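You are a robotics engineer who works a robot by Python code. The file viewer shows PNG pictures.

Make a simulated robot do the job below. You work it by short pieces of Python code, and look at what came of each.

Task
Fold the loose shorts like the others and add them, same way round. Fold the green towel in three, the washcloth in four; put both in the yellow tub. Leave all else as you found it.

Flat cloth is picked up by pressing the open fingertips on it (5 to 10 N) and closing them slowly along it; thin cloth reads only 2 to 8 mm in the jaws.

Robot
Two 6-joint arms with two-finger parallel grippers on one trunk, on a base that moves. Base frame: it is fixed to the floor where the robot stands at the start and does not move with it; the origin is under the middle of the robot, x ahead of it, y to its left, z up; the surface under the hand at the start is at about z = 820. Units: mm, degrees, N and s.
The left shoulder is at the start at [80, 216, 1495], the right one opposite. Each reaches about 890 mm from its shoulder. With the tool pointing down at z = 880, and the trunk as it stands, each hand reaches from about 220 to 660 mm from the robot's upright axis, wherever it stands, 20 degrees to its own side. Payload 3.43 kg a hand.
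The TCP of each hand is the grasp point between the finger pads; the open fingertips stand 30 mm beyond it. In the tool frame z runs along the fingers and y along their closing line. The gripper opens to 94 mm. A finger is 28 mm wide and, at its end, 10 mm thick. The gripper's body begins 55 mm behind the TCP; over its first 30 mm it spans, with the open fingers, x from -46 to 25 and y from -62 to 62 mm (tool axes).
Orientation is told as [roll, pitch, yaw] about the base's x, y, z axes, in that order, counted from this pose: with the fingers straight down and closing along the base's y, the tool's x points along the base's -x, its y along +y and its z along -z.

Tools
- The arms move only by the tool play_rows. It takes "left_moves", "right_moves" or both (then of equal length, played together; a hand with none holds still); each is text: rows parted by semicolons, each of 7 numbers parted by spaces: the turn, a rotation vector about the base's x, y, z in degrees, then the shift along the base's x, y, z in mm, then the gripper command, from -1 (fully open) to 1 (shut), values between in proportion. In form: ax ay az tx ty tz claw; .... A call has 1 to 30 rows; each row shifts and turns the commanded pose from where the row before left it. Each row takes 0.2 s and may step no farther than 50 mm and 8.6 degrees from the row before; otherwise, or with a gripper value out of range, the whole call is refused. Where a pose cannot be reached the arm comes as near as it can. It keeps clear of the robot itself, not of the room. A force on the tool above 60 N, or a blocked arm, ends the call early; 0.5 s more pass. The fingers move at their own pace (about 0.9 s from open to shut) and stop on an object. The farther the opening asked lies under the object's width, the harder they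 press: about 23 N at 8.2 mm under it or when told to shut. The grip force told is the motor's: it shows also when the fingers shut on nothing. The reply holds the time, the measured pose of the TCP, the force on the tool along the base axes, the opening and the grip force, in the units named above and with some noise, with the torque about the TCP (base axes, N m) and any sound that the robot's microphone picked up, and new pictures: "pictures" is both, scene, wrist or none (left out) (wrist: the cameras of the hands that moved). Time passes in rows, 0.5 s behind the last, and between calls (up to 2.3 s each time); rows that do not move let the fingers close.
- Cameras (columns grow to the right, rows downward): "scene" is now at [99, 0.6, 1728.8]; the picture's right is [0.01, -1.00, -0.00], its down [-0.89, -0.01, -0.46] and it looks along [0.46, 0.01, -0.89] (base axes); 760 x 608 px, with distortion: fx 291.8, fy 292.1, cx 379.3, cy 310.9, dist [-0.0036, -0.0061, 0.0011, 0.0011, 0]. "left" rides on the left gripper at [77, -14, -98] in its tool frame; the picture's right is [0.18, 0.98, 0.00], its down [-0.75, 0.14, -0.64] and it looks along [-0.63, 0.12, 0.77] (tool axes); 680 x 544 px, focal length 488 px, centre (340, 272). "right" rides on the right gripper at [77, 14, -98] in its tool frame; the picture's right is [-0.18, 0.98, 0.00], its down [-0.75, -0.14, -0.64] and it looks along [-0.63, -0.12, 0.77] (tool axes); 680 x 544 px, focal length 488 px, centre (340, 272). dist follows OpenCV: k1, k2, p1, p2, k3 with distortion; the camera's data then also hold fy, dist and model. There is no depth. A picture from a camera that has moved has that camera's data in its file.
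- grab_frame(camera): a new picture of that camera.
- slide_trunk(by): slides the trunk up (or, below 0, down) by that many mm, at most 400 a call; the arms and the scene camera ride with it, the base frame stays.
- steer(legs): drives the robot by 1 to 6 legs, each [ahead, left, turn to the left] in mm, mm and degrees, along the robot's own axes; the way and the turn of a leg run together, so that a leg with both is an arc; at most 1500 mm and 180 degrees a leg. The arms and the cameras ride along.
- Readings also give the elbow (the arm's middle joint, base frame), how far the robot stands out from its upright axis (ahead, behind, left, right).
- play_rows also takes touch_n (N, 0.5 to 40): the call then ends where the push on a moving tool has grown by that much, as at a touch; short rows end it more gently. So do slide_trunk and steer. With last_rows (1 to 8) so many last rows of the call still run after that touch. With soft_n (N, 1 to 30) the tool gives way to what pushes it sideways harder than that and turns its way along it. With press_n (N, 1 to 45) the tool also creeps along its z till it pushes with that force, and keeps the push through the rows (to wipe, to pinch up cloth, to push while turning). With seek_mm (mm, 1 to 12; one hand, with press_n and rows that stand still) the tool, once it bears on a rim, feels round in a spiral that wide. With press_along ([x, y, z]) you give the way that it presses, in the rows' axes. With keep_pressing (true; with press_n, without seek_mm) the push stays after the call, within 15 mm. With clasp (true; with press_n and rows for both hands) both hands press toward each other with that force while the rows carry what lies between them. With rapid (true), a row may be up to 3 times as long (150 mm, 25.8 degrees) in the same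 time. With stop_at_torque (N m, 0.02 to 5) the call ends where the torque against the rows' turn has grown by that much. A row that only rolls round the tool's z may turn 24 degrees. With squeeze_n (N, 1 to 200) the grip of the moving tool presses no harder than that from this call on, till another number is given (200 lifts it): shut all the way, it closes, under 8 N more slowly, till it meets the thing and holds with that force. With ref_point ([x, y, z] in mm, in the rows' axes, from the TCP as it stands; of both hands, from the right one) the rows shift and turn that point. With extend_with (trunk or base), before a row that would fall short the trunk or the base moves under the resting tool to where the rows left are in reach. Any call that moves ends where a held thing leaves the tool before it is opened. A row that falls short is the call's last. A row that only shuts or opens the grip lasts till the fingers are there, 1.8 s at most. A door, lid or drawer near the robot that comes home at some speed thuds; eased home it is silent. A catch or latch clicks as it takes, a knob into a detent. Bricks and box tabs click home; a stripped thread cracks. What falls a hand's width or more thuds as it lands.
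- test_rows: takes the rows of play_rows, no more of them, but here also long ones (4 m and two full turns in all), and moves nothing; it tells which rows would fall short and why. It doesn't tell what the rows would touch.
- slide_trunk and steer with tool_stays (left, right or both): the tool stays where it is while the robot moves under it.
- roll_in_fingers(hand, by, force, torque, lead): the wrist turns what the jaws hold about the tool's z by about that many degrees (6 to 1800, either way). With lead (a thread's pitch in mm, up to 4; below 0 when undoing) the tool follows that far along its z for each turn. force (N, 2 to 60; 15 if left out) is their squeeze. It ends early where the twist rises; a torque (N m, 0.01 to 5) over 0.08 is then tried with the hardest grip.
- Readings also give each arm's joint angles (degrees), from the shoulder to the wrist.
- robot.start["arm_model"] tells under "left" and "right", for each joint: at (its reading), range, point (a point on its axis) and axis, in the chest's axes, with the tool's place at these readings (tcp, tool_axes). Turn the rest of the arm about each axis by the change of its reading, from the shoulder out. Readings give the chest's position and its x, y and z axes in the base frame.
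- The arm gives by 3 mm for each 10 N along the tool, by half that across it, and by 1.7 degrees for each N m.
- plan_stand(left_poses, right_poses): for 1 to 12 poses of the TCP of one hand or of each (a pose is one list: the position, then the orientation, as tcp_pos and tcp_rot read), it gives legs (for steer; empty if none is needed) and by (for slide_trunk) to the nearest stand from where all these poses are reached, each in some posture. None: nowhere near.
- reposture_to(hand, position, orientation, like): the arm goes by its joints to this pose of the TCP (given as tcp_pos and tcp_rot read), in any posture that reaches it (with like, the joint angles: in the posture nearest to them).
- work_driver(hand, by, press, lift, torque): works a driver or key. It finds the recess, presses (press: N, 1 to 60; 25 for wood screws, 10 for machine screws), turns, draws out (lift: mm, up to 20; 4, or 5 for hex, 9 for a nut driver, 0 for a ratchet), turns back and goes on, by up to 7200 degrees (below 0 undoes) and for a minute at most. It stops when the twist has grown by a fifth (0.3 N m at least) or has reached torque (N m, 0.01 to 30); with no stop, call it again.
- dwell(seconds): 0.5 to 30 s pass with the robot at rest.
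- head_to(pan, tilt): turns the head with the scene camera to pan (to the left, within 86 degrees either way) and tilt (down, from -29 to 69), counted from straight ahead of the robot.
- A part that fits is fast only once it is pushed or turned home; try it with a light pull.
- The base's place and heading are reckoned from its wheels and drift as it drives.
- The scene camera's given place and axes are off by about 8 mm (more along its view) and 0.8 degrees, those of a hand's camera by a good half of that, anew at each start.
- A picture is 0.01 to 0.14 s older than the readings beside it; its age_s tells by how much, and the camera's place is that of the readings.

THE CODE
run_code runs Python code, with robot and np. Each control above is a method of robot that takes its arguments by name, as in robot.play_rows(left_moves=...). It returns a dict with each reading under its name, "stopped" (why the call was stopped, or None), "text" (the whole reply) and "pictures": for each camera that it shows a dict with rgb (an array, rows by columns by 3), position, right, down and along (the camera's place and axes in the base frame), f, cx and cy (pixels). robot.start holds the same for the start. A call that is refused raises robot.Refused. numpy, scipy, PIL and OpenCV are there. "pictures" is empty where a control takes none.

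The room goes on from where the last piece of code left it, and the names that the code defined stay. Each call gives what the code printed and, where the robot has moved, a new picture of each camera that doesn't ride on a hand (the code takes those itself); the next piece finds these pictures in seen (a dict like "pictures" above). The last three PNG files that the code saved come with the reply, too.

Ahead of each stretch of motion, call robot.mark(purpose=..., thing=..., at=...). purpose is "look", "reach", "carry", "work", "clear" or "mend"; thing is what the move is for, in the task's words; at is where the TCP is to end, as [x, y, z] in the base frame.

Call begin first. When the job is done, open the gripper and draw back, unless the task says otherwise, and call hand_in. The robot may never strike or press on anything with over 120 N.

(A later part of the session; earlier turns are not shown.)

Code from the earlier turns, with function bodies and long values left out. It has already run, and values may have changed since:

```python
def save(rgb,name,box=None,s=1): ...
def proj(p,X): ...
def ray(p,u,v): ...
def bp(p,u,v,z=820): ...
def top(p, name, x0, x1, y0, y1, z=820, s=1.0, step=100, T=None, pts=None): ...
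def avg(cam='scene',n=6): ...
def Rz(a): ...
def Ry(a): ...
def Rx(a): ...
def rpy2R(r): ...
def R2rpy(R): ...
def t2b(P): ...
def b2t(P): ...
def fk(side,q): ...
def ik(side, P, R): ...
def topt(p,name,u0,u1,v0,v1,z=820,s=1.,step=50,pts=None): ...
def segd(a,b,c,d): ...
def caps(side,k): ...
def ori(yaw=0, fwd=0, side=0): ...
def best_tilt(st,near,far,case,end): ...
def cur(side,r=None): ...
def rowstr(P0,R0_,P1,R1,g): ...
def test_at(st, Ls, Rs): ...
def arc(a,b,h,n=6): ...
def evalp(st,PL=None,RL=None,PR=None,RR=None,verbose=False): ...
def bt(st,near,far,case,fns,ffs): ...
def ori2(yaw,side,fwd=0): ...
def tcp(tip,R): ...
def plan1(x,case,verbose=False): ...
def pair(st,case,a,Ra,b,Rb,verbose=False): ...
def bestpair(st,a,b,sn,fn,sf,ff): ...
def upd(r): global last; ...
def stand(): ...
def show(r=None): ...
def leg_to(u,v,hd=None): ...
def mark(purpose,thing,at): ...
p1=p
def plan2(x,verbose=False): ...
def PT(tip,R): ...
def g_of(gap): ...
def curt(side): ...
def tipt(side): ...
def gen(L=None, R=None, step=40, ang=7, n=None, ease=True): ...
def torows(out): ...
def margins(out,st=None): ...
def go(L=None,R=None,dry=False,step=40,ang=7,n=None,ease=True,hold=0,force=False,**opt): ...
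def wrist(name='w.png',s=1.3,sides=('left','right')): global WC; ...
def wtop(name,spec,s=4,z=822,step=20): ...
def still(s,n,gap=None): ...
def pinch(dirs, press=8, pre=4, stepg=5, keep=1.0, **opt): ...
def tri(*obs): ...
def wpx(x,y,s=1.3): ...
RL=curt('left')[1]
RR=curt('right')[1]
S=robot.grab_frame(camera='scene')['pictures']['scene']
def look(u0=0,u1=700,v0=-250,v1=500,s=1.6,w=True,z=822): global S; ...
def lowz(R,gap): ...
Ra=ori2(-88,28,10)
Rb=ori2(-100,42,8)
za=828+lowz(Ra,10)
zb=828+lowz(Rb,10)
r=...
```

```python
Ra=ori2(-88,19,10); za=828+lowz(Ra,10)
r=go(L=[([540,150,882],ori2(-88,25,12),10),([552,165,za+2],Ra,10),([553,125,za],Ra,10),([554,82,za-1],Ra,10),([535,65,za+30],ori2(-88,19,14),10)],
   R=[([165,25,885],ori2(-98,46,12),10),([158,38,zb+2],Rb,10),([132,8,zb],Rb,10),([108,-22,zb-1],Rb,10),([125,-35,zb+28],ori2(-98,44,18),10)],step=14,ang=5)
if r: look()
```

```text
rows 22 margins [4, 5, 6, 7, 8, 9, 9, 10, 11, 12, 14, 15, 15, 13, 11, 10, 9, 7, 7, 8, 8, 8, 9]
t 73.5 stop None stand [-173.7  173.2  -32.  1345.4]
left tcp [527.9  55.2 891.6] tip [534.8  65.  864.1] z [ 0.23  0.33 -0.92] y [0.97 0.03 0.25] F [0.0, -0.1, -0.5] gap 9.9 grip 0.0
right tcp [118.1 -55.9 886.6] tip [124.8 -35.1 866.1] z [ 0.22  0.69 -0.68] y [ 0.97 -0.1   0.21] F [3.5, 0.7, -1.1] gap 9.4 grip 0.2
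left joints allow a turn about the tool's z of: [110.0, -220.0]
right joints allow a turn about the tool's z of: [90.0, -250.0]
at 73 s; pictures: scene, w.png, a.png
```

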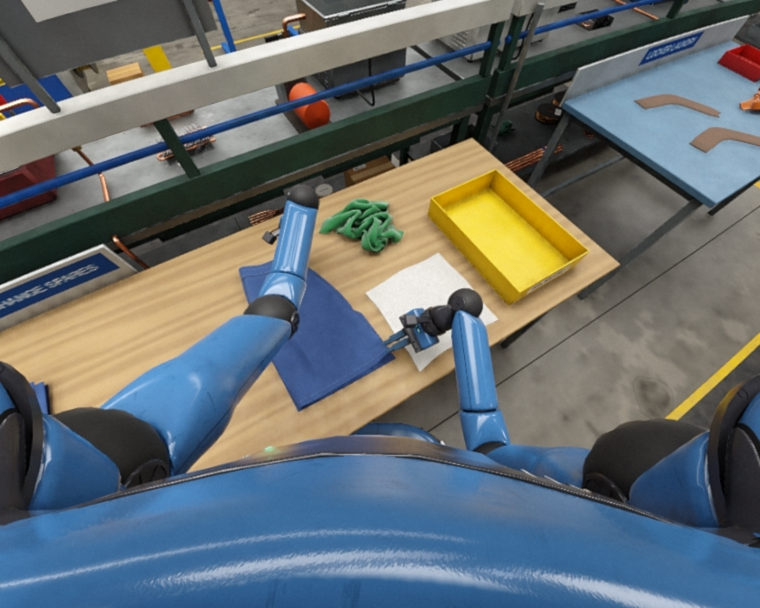

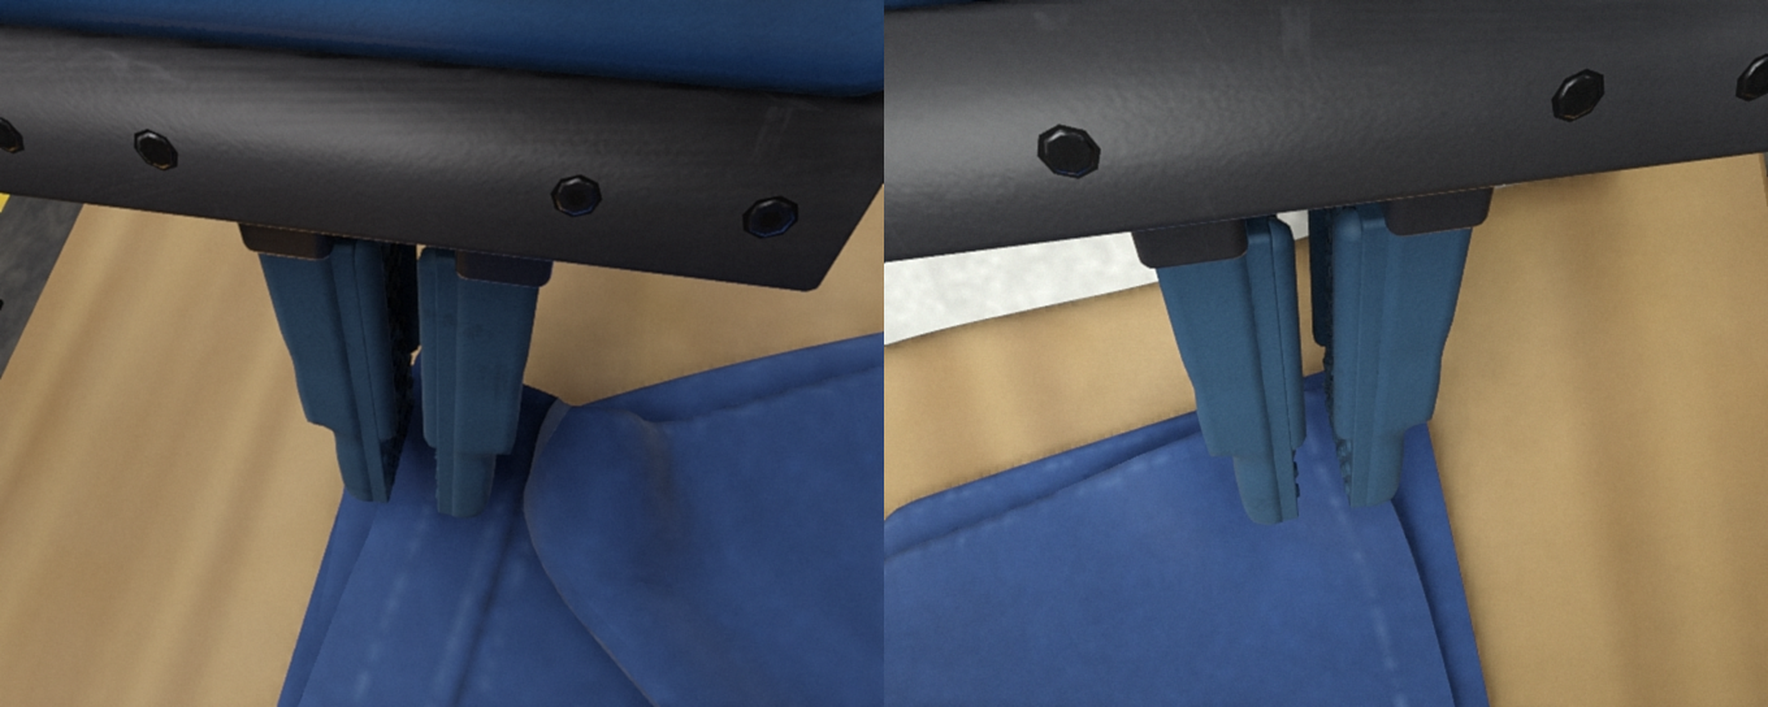

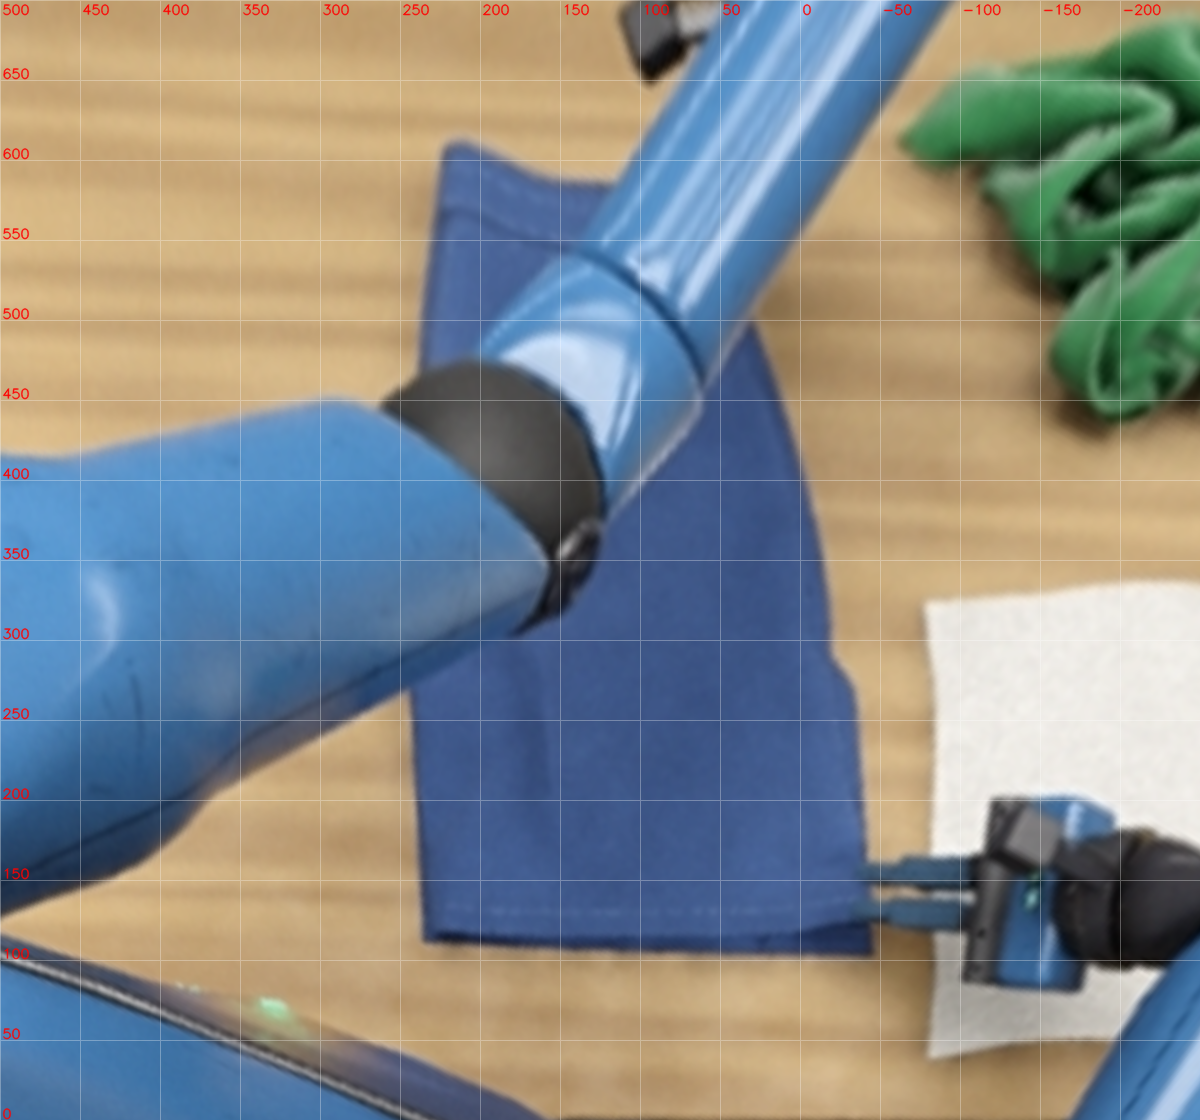

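```python
mark('reach','loose shorts',[310,215,900])
r=go(L=[([430,140,895],ori2(-92,8,8),45),([312,212,870],ori2(-92,0,0),66)],
     R=[([220,-5,895],ori2(-94,20,14),45),([306,25,870],ori2(-92,0,0),66)],step=30,ang=6,dry=True)
evalp(stand(),*PT([312,212,826],ori2(-92,0)),*PT([306,25,826],ori2(-92,0)),verbose=True)
```

```text
rows 11 margins [9, 9, 10, 9, 5, 2, 0, -2, -4, -4, -5, -4]
left hand would fall short: row 7, 8, 9 (row 7: joint 5 at its end (1 is at the shoulder); short by 29.0 mm and 2.0 degrees; the last pose is in reach with the trunk moved by 50.0 mm; with extend_with the robot looks for a place from which the rows are in reach)
left [  14.   -4.    0.  115.    0. -111.  -73.] 4.0 elbow [ 18. 310. 981.] D 428 torso 45
right [-40.  30.   0.  69.  -0. -99. 100.] 16.4 elbow [ -10.  -21. 1050.] D 603 torso 32
clear 36
at 73 s; pictures: scene
```

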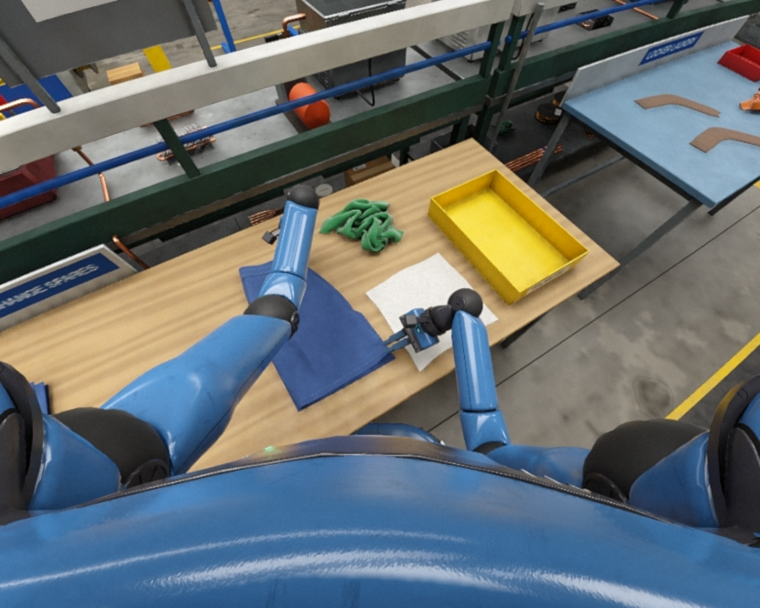

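```python
for zs in (1420,1460):
  for u0 in (-200,-250):
    st=(u0,120,0,zs)
    print(zs,u0,[round(evalp(st,*PT([u,212,z],ori2(-90,0,f)),*PT([u,25,z],ori2(-90,0,f)))) for u,z,f in ((310,826,0),(310,880,0),(320,960,20),(330,1050,35),(340,1150,45),(380,1160,45),(380,1160,55))])
  st=(-290,960,0,zs)
  print('stack',[round(evalp(st,*PT([u,1050,z],ori2(-84,0,f)),*PT([u+20,865,z],ori2(-84,0,f)))) for u,z,f in ((400,1160,45),(570,1160,45),(570,1120,45),(440,990,50),(305,858,60),(230,880,60))])
```

```text
1420 -200 [6, 6, 6, 6, 6, 6, 6]
1420 -250 [6, 6, 6, 6, 6, 6, 6]
stack [6, 6, 6, 6, 6, 6]
1460 -200 [6, 6, 6, 6, 6, 6, 6]
1460 -250 [6, 6, 6, 6, 6, 6, 6]
stack [6, 6, 6, 6, 6, 6]
at 73 s; pictures: none, as the robot has not moved
```

```python
mark('reach','loose shorts',[310,215,900])
r=upd(robot.slide_trunk(by=85))
r=upd(robot.steer(legs=[leg_to(-230,135,0)])); show()
S=avg('scene',3); topt(S,'b.png',0,700,-250,500,s=1.6,z=826)
r=go(L=[([312,212,872],ori2(-92,0,0),66)],R=[([306,25,872],ori2(-92,0,0),66)],step=35,ang=6)
if r: look()
```

```text
t 77.4 stop None stand [-234.4  134.4   -0.  1430.3]
left tcp [427.6 406.3 977.2] tip [428.3 418.3 949.7] z [ 0.02  0.4  -0.92] y [0.8  0.54 0.25] F [0.0, 0.0, -1.7] gap 9.9 grip 0.0
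right tcp [138.1  95.8 971.6] tip [132.7 117.  951.1] z [-0.18  0.71 -0.68] y [0.88 0.43 0.21] F [2.1, 0.7, -0.6] gap 9.4 grip 0.0
rows 11 margins [9, 9, 9, 10, 10, 11, 12, 13, 14, 11, 8, 6]
t 80.2 stop None stand [-234.5  134.3   -0.  1430.3]
left tcp [311.4 211.8 901.4] tip [311.4 211.8 871.4] z [ 0.  0. -1.] y [ 1.   -0.03  0.  ] F [0.2, 0.9, -1.1] gap 65.5 grip 0.1
right tcp [306.3  24.4 901.5] tip [306.3  24.5 871.5] z [ 0.  0. -1.] y [ 1.   -0.03  0.  ] F [-0.2, 1.2, 0.1] gap 66.4 grip 0.1
left joints allow a turn about the tool's z of: [90.0, -240.0]
right joints allow a turn about the tool's z of: [60.0, -270.0]
at 80 s; pictures: scene, b.png, w.png, a.png
```

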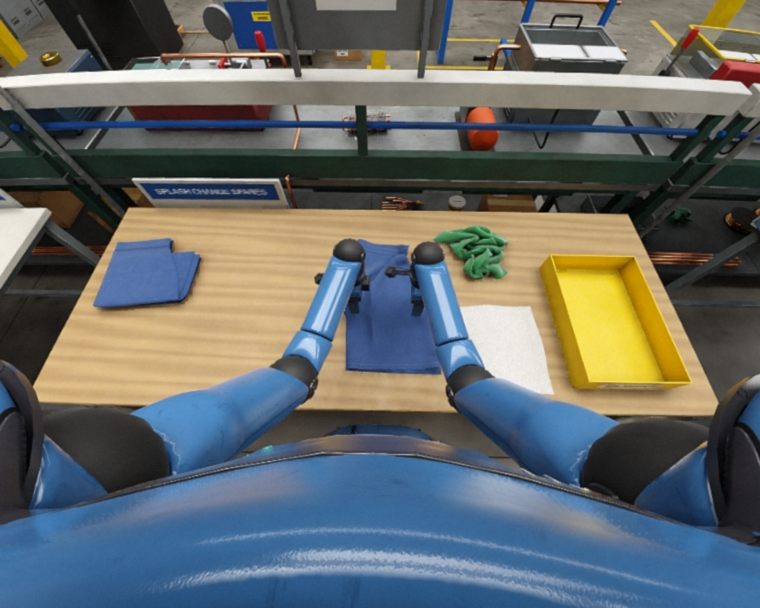

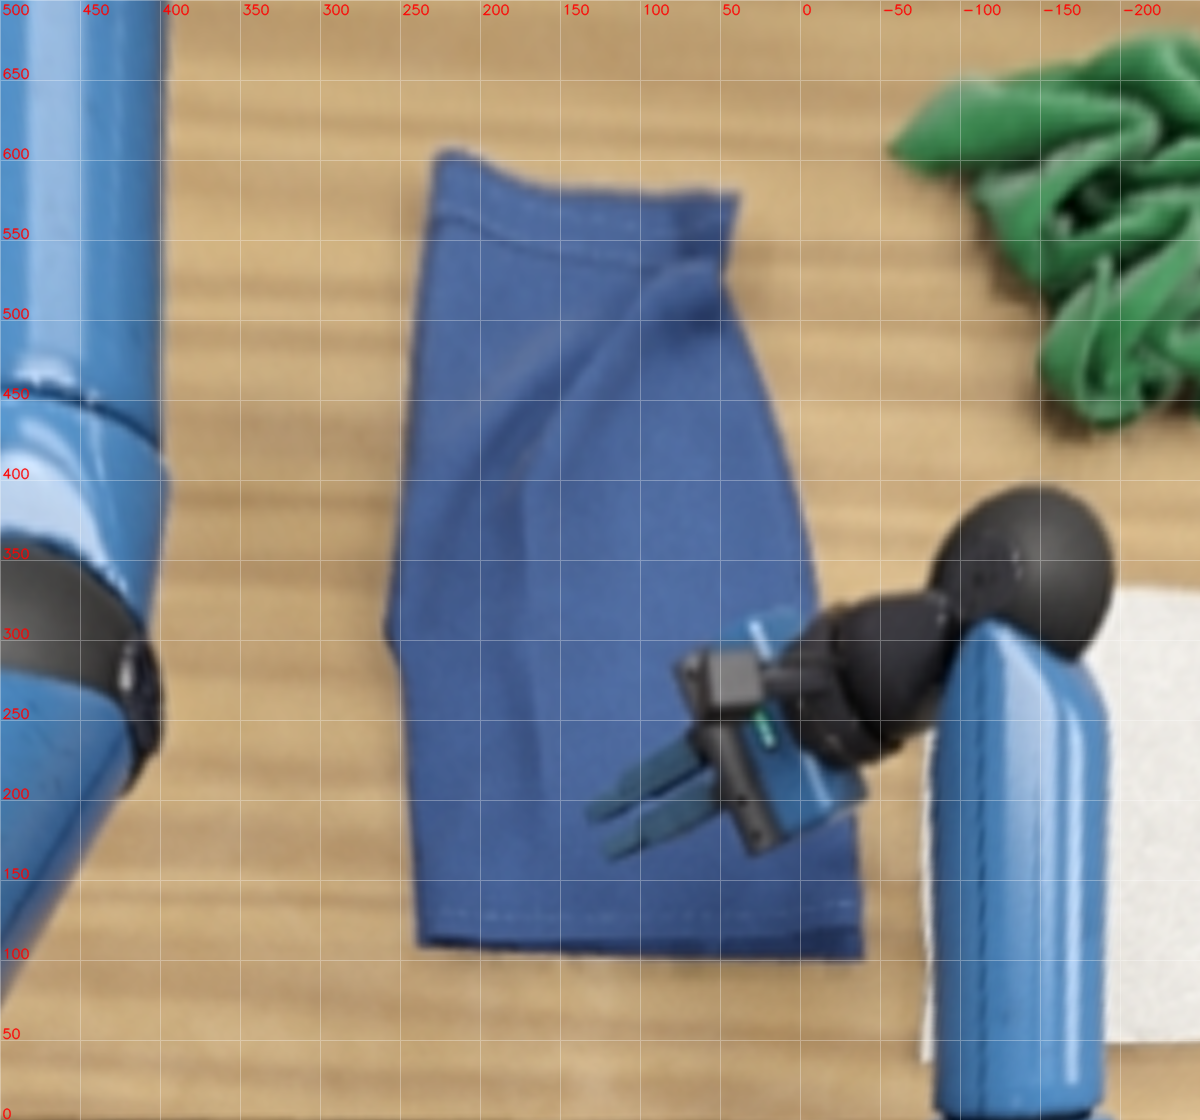

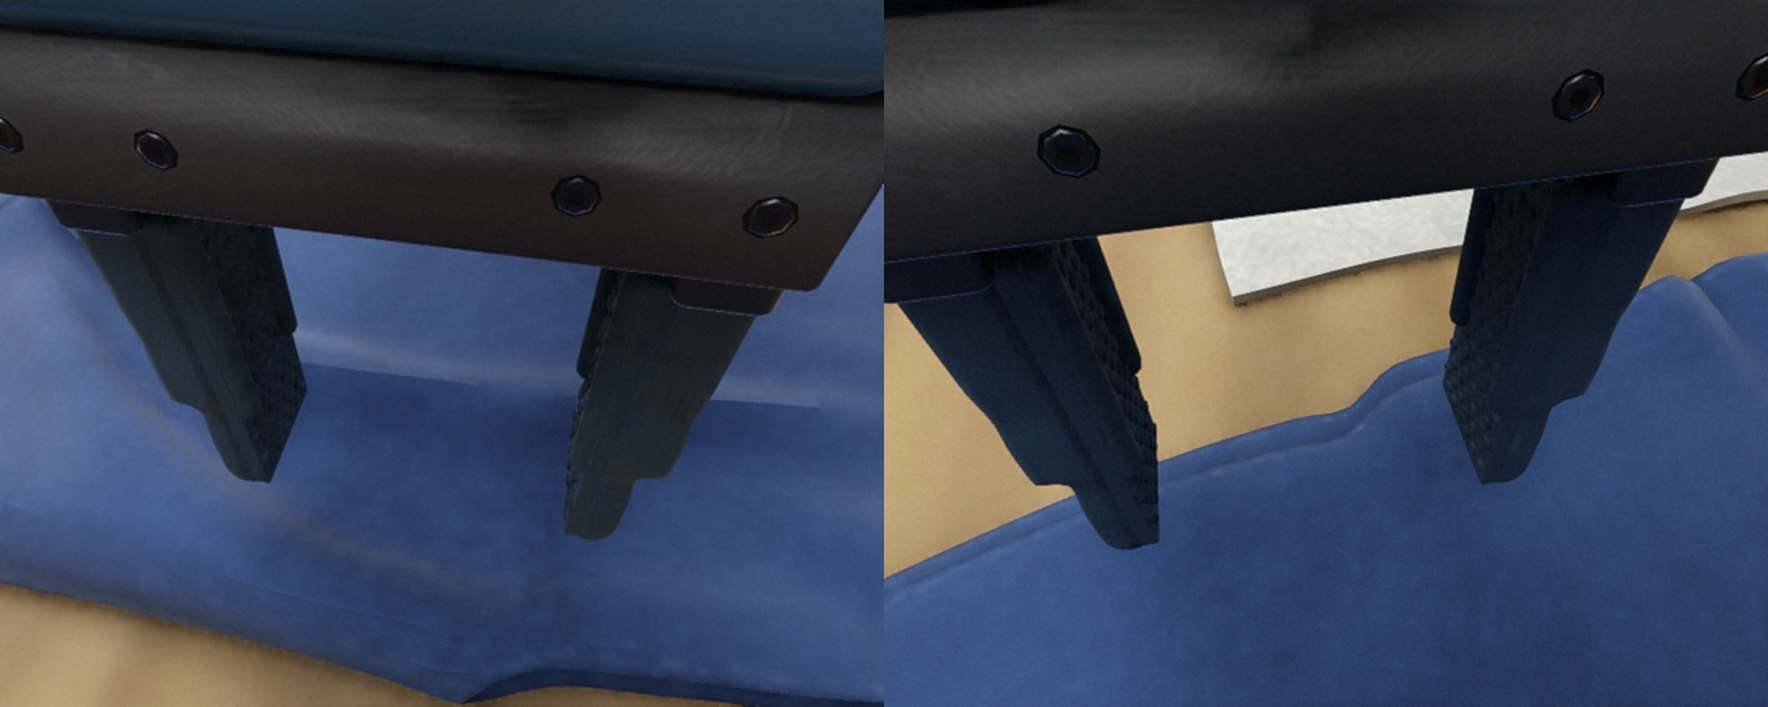

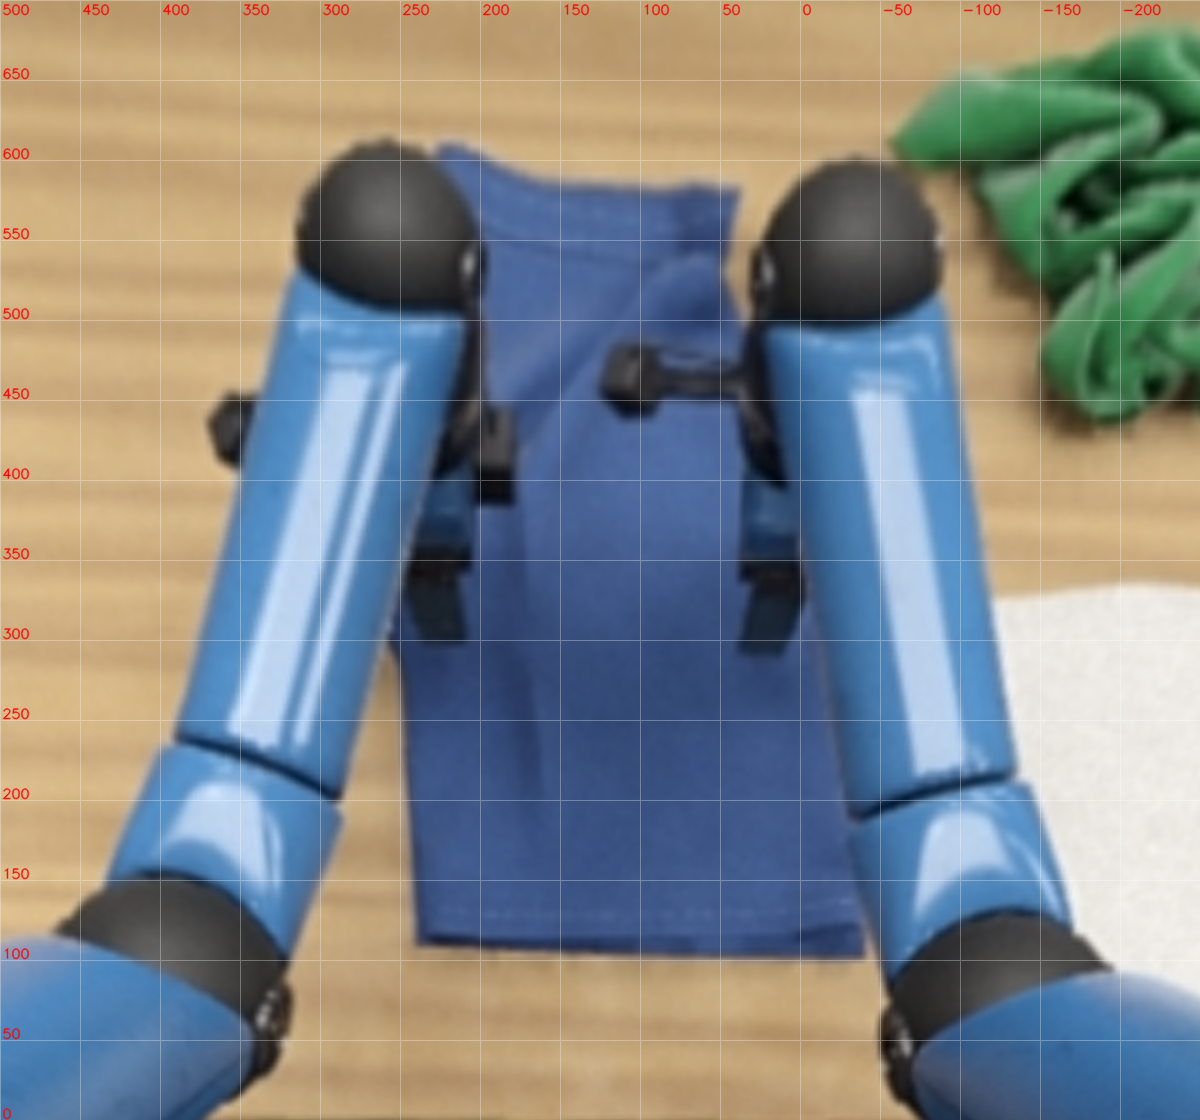

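```python
mark('reach','loose shorts',[319,222,856])
r=go(L=[([319,222,838],ori2(-93.5,0,0),66)],R=[([306,18,838],ori2(-93.5,0,0),66)],step=14)
mark('work','loose shorts',[319,222,856])
pinch(dict(left=0,right=0),press=9,pre=9,stepg=5)
look()
```

```text
rows 3 margins [6, 7, 8, 9]
t 81.3 stop None stand [-234.5  134.3   -0.  1430.3]
left tcp [319.5 222.2 868.6] tip [319.5 222.2 838.6] z [-0.  0. -1.] y [ 1.   -0.06 -0.  ] F [-1.0, -0.9, 2.1] gap 65.5 grip 0.0
right tcp [305.7  18.2 867.8] tip [305.6  18.  837.8] z [-0.   -0.01 -1.  ] y [ 1.   -0.06  0.  ] F [1.6, -0.2, 1.1] gap 66.4 grip 0.0
left joints allow a turn about the tool's z of: [90.0, -250.0]
right joints allow a turn about the tool's z of: [60.0, -270.0]
t 86.8 stop None stand [-234.6  134.3   -0.  1430.3]
left tcp [320.4 221.6 855.6] tip [320.6 221.5 825.6] z [ 0.01 -0.   -1.  ] y [ 1.   -0.06  0.01] F [-0.4, -2.1, 9.1] gap 7.6 grip 20.0
right tcp [305.7  19.  854.5] tip [305.6  19.1 824.5] z [-0.  0. -1.] y [ 1.   -0.06 -0.  ] F [0.0, 0.2, 9.1] gap 13.2 grip 23.3
left joints allow a turn about the tool's z of: [90.0, -250.0]
right joints allow a turn about the tool's z of: [60.0, -270.0]
at 87 s; pictures: scene, w.png, a.png
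```

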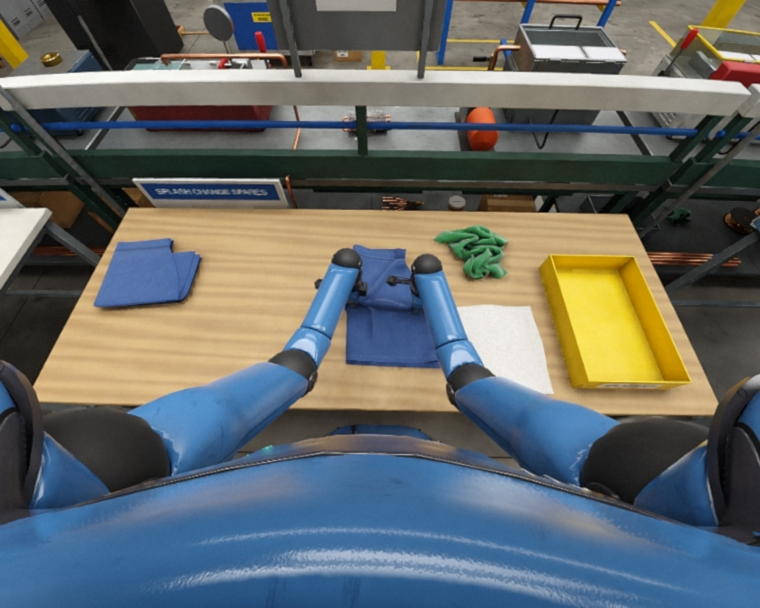

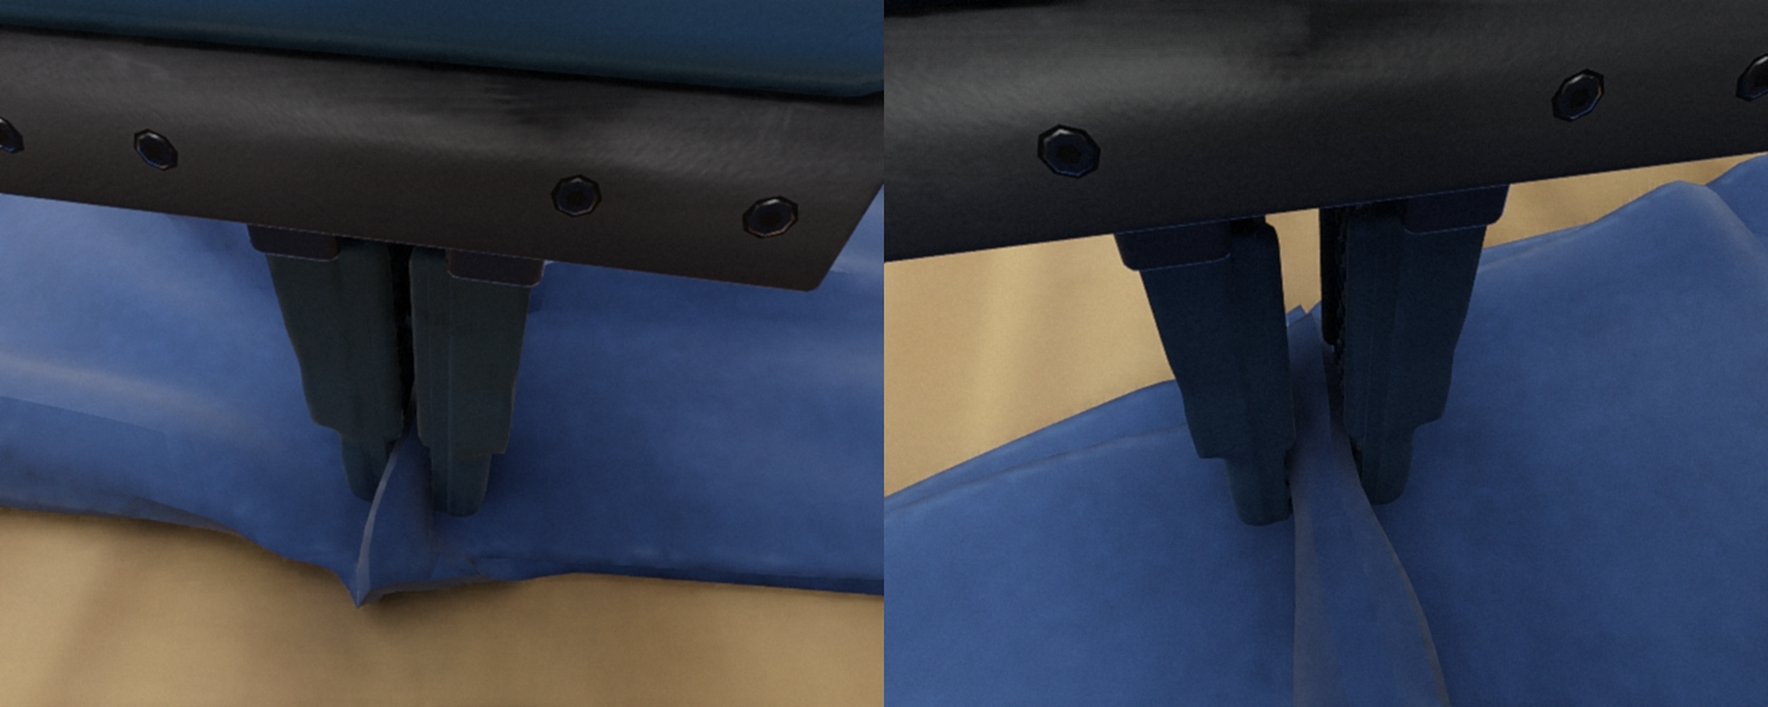

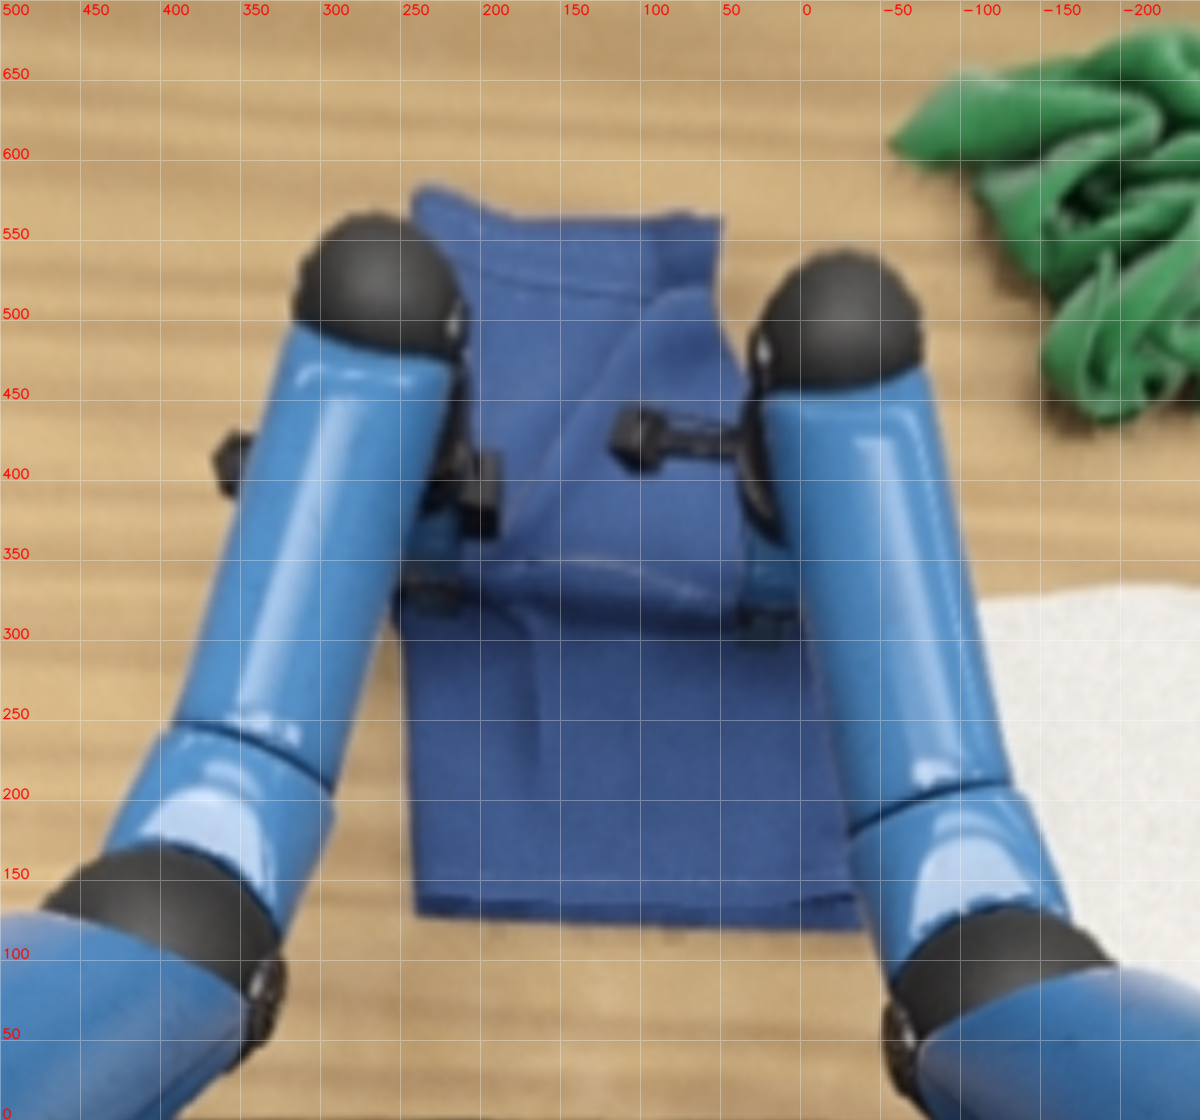

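```python
mark('carry','loose shorts',[350,222,1160])
r=go(L=[([320,222,870],ori2(-93.5,0,3),0),([320,222,970],ori2(-92,0,14),0)],R=[([306,19,870],ori2(-93.5,0,3),0),([310,19,970],ori2(-92,0,14),0)],step=18)
look()
```

```text
rows 10 margins [9, 9, 9, 9, 9, 9, 9, 9, 9, 9, 9]
t 89.2 stop None stand [-234.5  134.3   -0.  1430.3]
left tcp [311.8 222.2 994. ] tip [318.7 222.2 964.8] z [ 0.23  0.   -0.97] y [ 0.97 -0.03  0.23] F [-0.6, -2.2, -4.6] gap 7.3 grip 19.8
right tcp [302.4  18.6 994.7] tip [309.7  18.5 965.6] z [ 0.24 -0.   -0.97] y [ 0.97 -0.03  0.24] F [-0.5, 0.5, 0.2] gap 7.3 grip 12.4
left joints allow a turn about the tool's z of: [90.0, -240.0]
right joints allow a turn about the tool's z of: [60.0, -270.0]
at 89 s; pictures: scene, w.png, a.png
```

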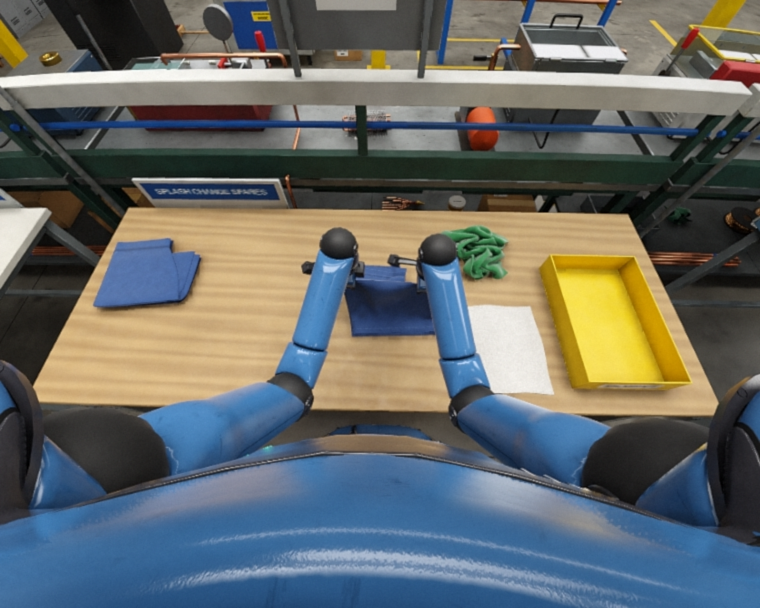

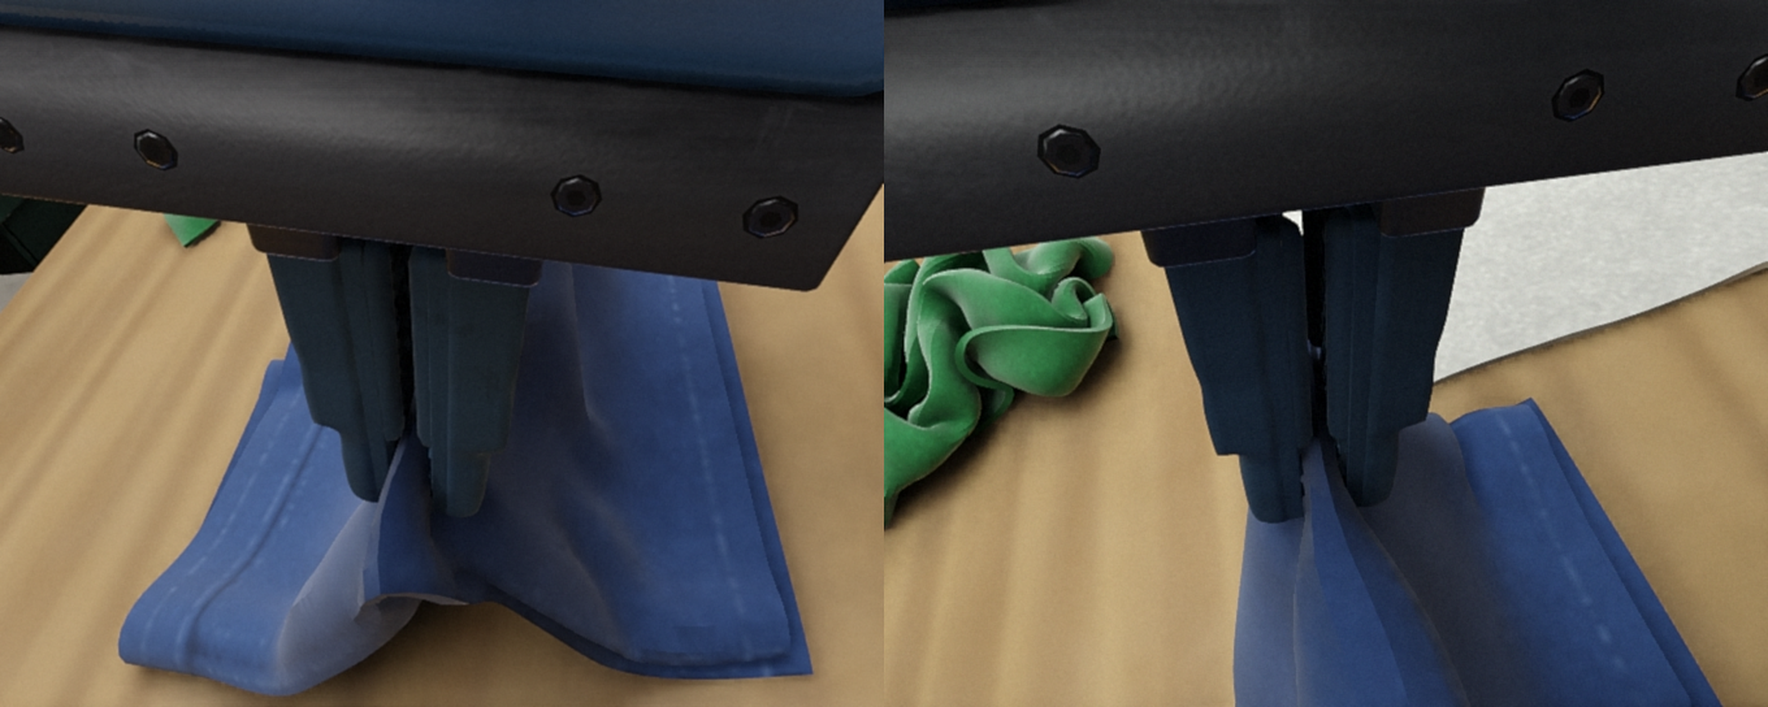

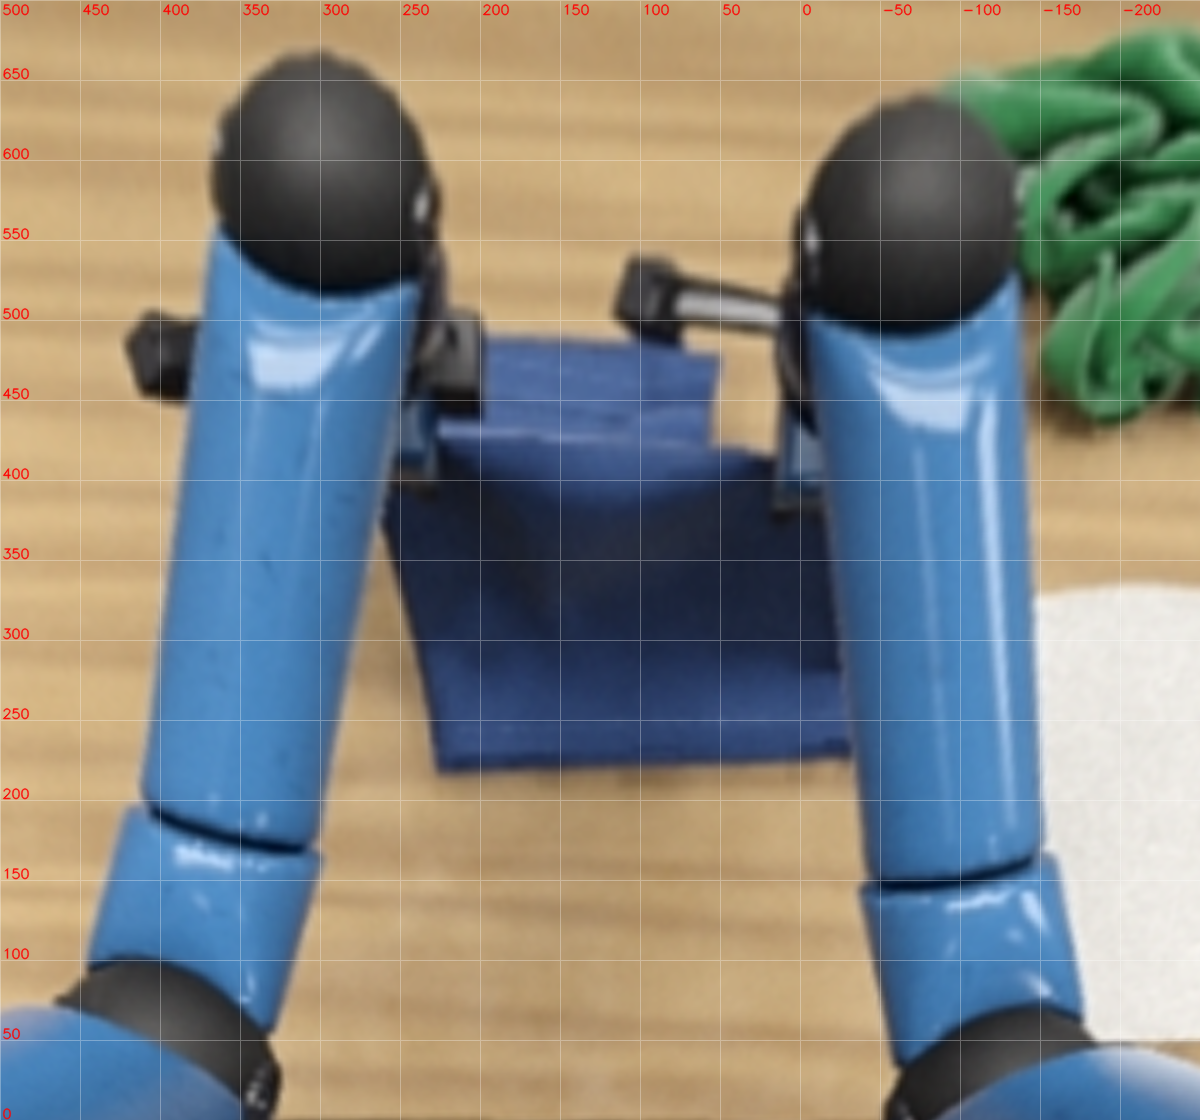

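```python
r=go(L=[([325,222,1060],ori2(-90,0,24),0),([380,222,1150],ori2(-90,0,32),0)],R=[([322,19,1060],ori2(-90,0,24),0),([380,19,1150],ori2(-90,0,32),0)],step=25)
look()
print('white table corner',b2t(bp(p1,137,368,820)).round(),'white leg',b2t(bp(p1,232,393,0)).round(),b2t(bp(p1,232,393,200)).round())
print('cross bar',b2t(bp(p1,228,385,200)).round())
```

```text
rows 10 margins [9, 9, 9, 9, 8, 6, 5, 5, 4, 5, 5]
t 92.4 stop None stand [-234.5  134.3   -0.  1430.3]
left tcp [ 364.   221.9 1175.5] tip [ 379.9  222.  1150.1] z [ 0.53  0.   -0.85] y [ 0.85 -0.    0.53] F [0.0, -1.5, -3.3] gap 7.3 grip 19.0
right tcp [ 364.2   19.1 1175.6] tip [ 380.2   19.  1150.2] z [ 0.53 -0.   -0.85] y [ 0.85 -0.    0.53] F [-1.8, 0.2, -0.7] gap 7.1 grip 12.2
left joints allow a turn about the tool's z of: [90.0, -250.0]
right joints allow a turn about the tool's z of: [70.0, -270.0]
white table corner [   0. 1496.  820.] white leg [  73. 1597.    0.] [  54. 1490.  200.]
cross bar [  88. 1529.  200.]
at 96 s; pictures: scene, w.png, a.png
```

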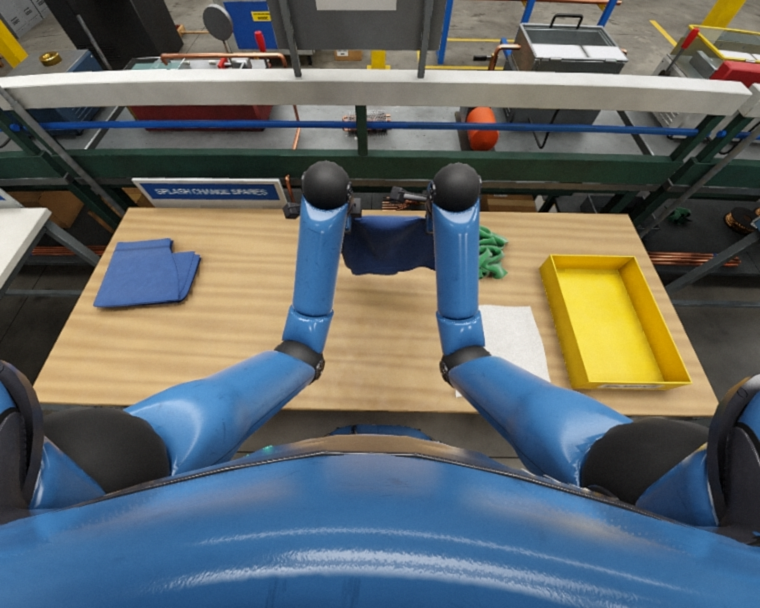

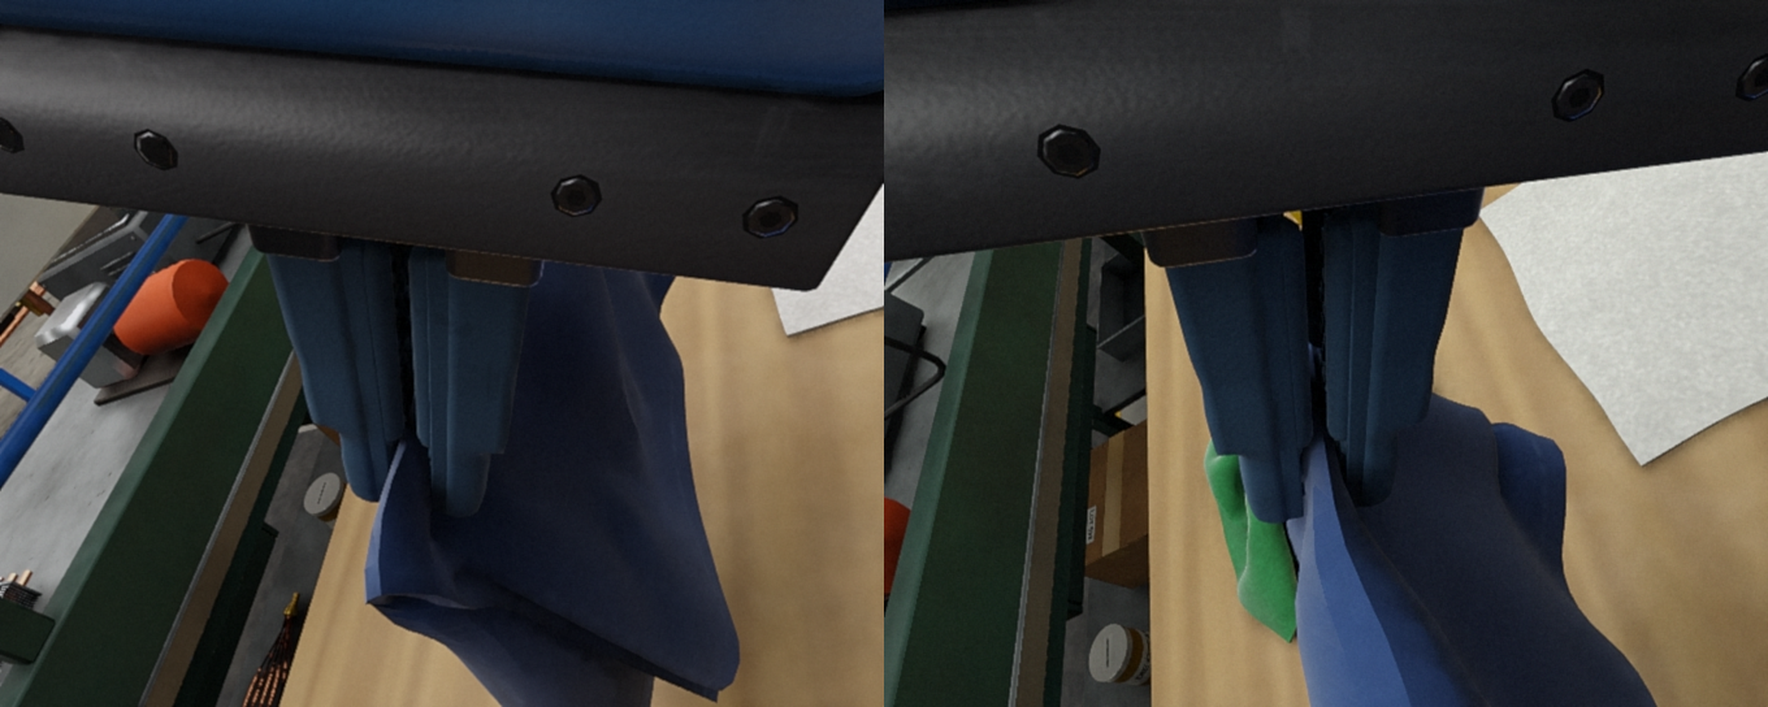

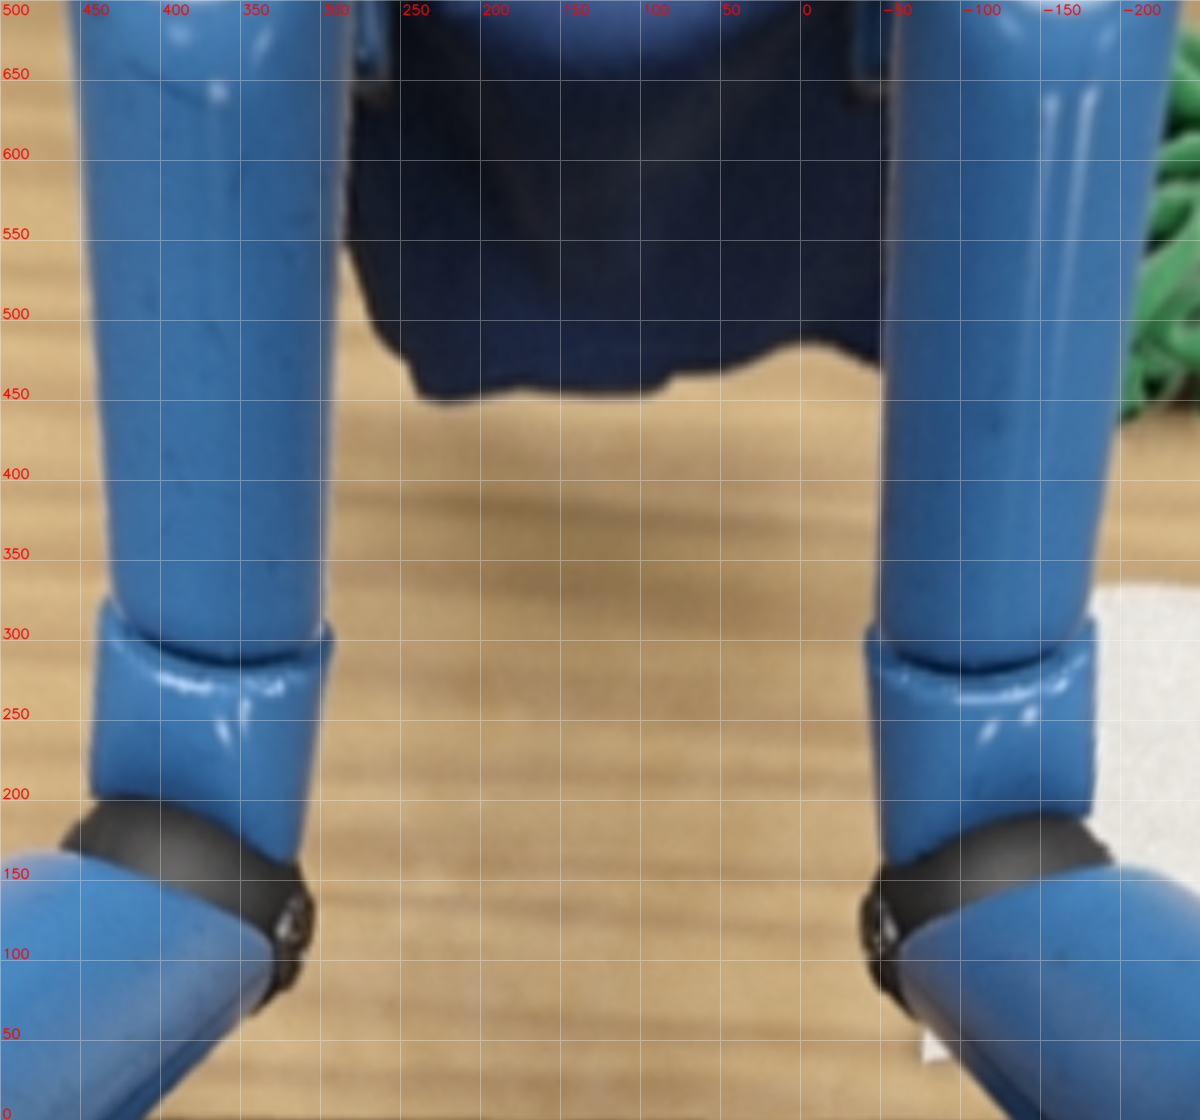

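```python
mark('carry','loose shorts',[310,1050,1175])
r=upd(robot.steer(legs=[leg_to(-305,960,0)])); show()
look(100,800,700,1300,s=1.8,z=845)
```

```text
t 101.2 stop None stand [-2.9480e+02  9.5410e+02 -2.0000e-01  1.4303e+03]
left tcp [ 298.7 1039.2 1175.4] tip [ 314.7 1039.2 1150. ] z [ 0.53 -0.   -0.85] y [ 0.85 -0.01  0.53] F [-1.7, -0.8, -1.9] gap 7.3 grip 19.1
right tcp [ 298.9  835.9 1175.3] tip [ 314.8  835.8 1149.9] z [ 0.53 -0.   -0.85] y [ 0.85 -0.01  0.53] F [0.5, 0.9, -0.4] gap 7.1 grip 12.2
at 102 s; pictures: scene, w.png, a.png
```

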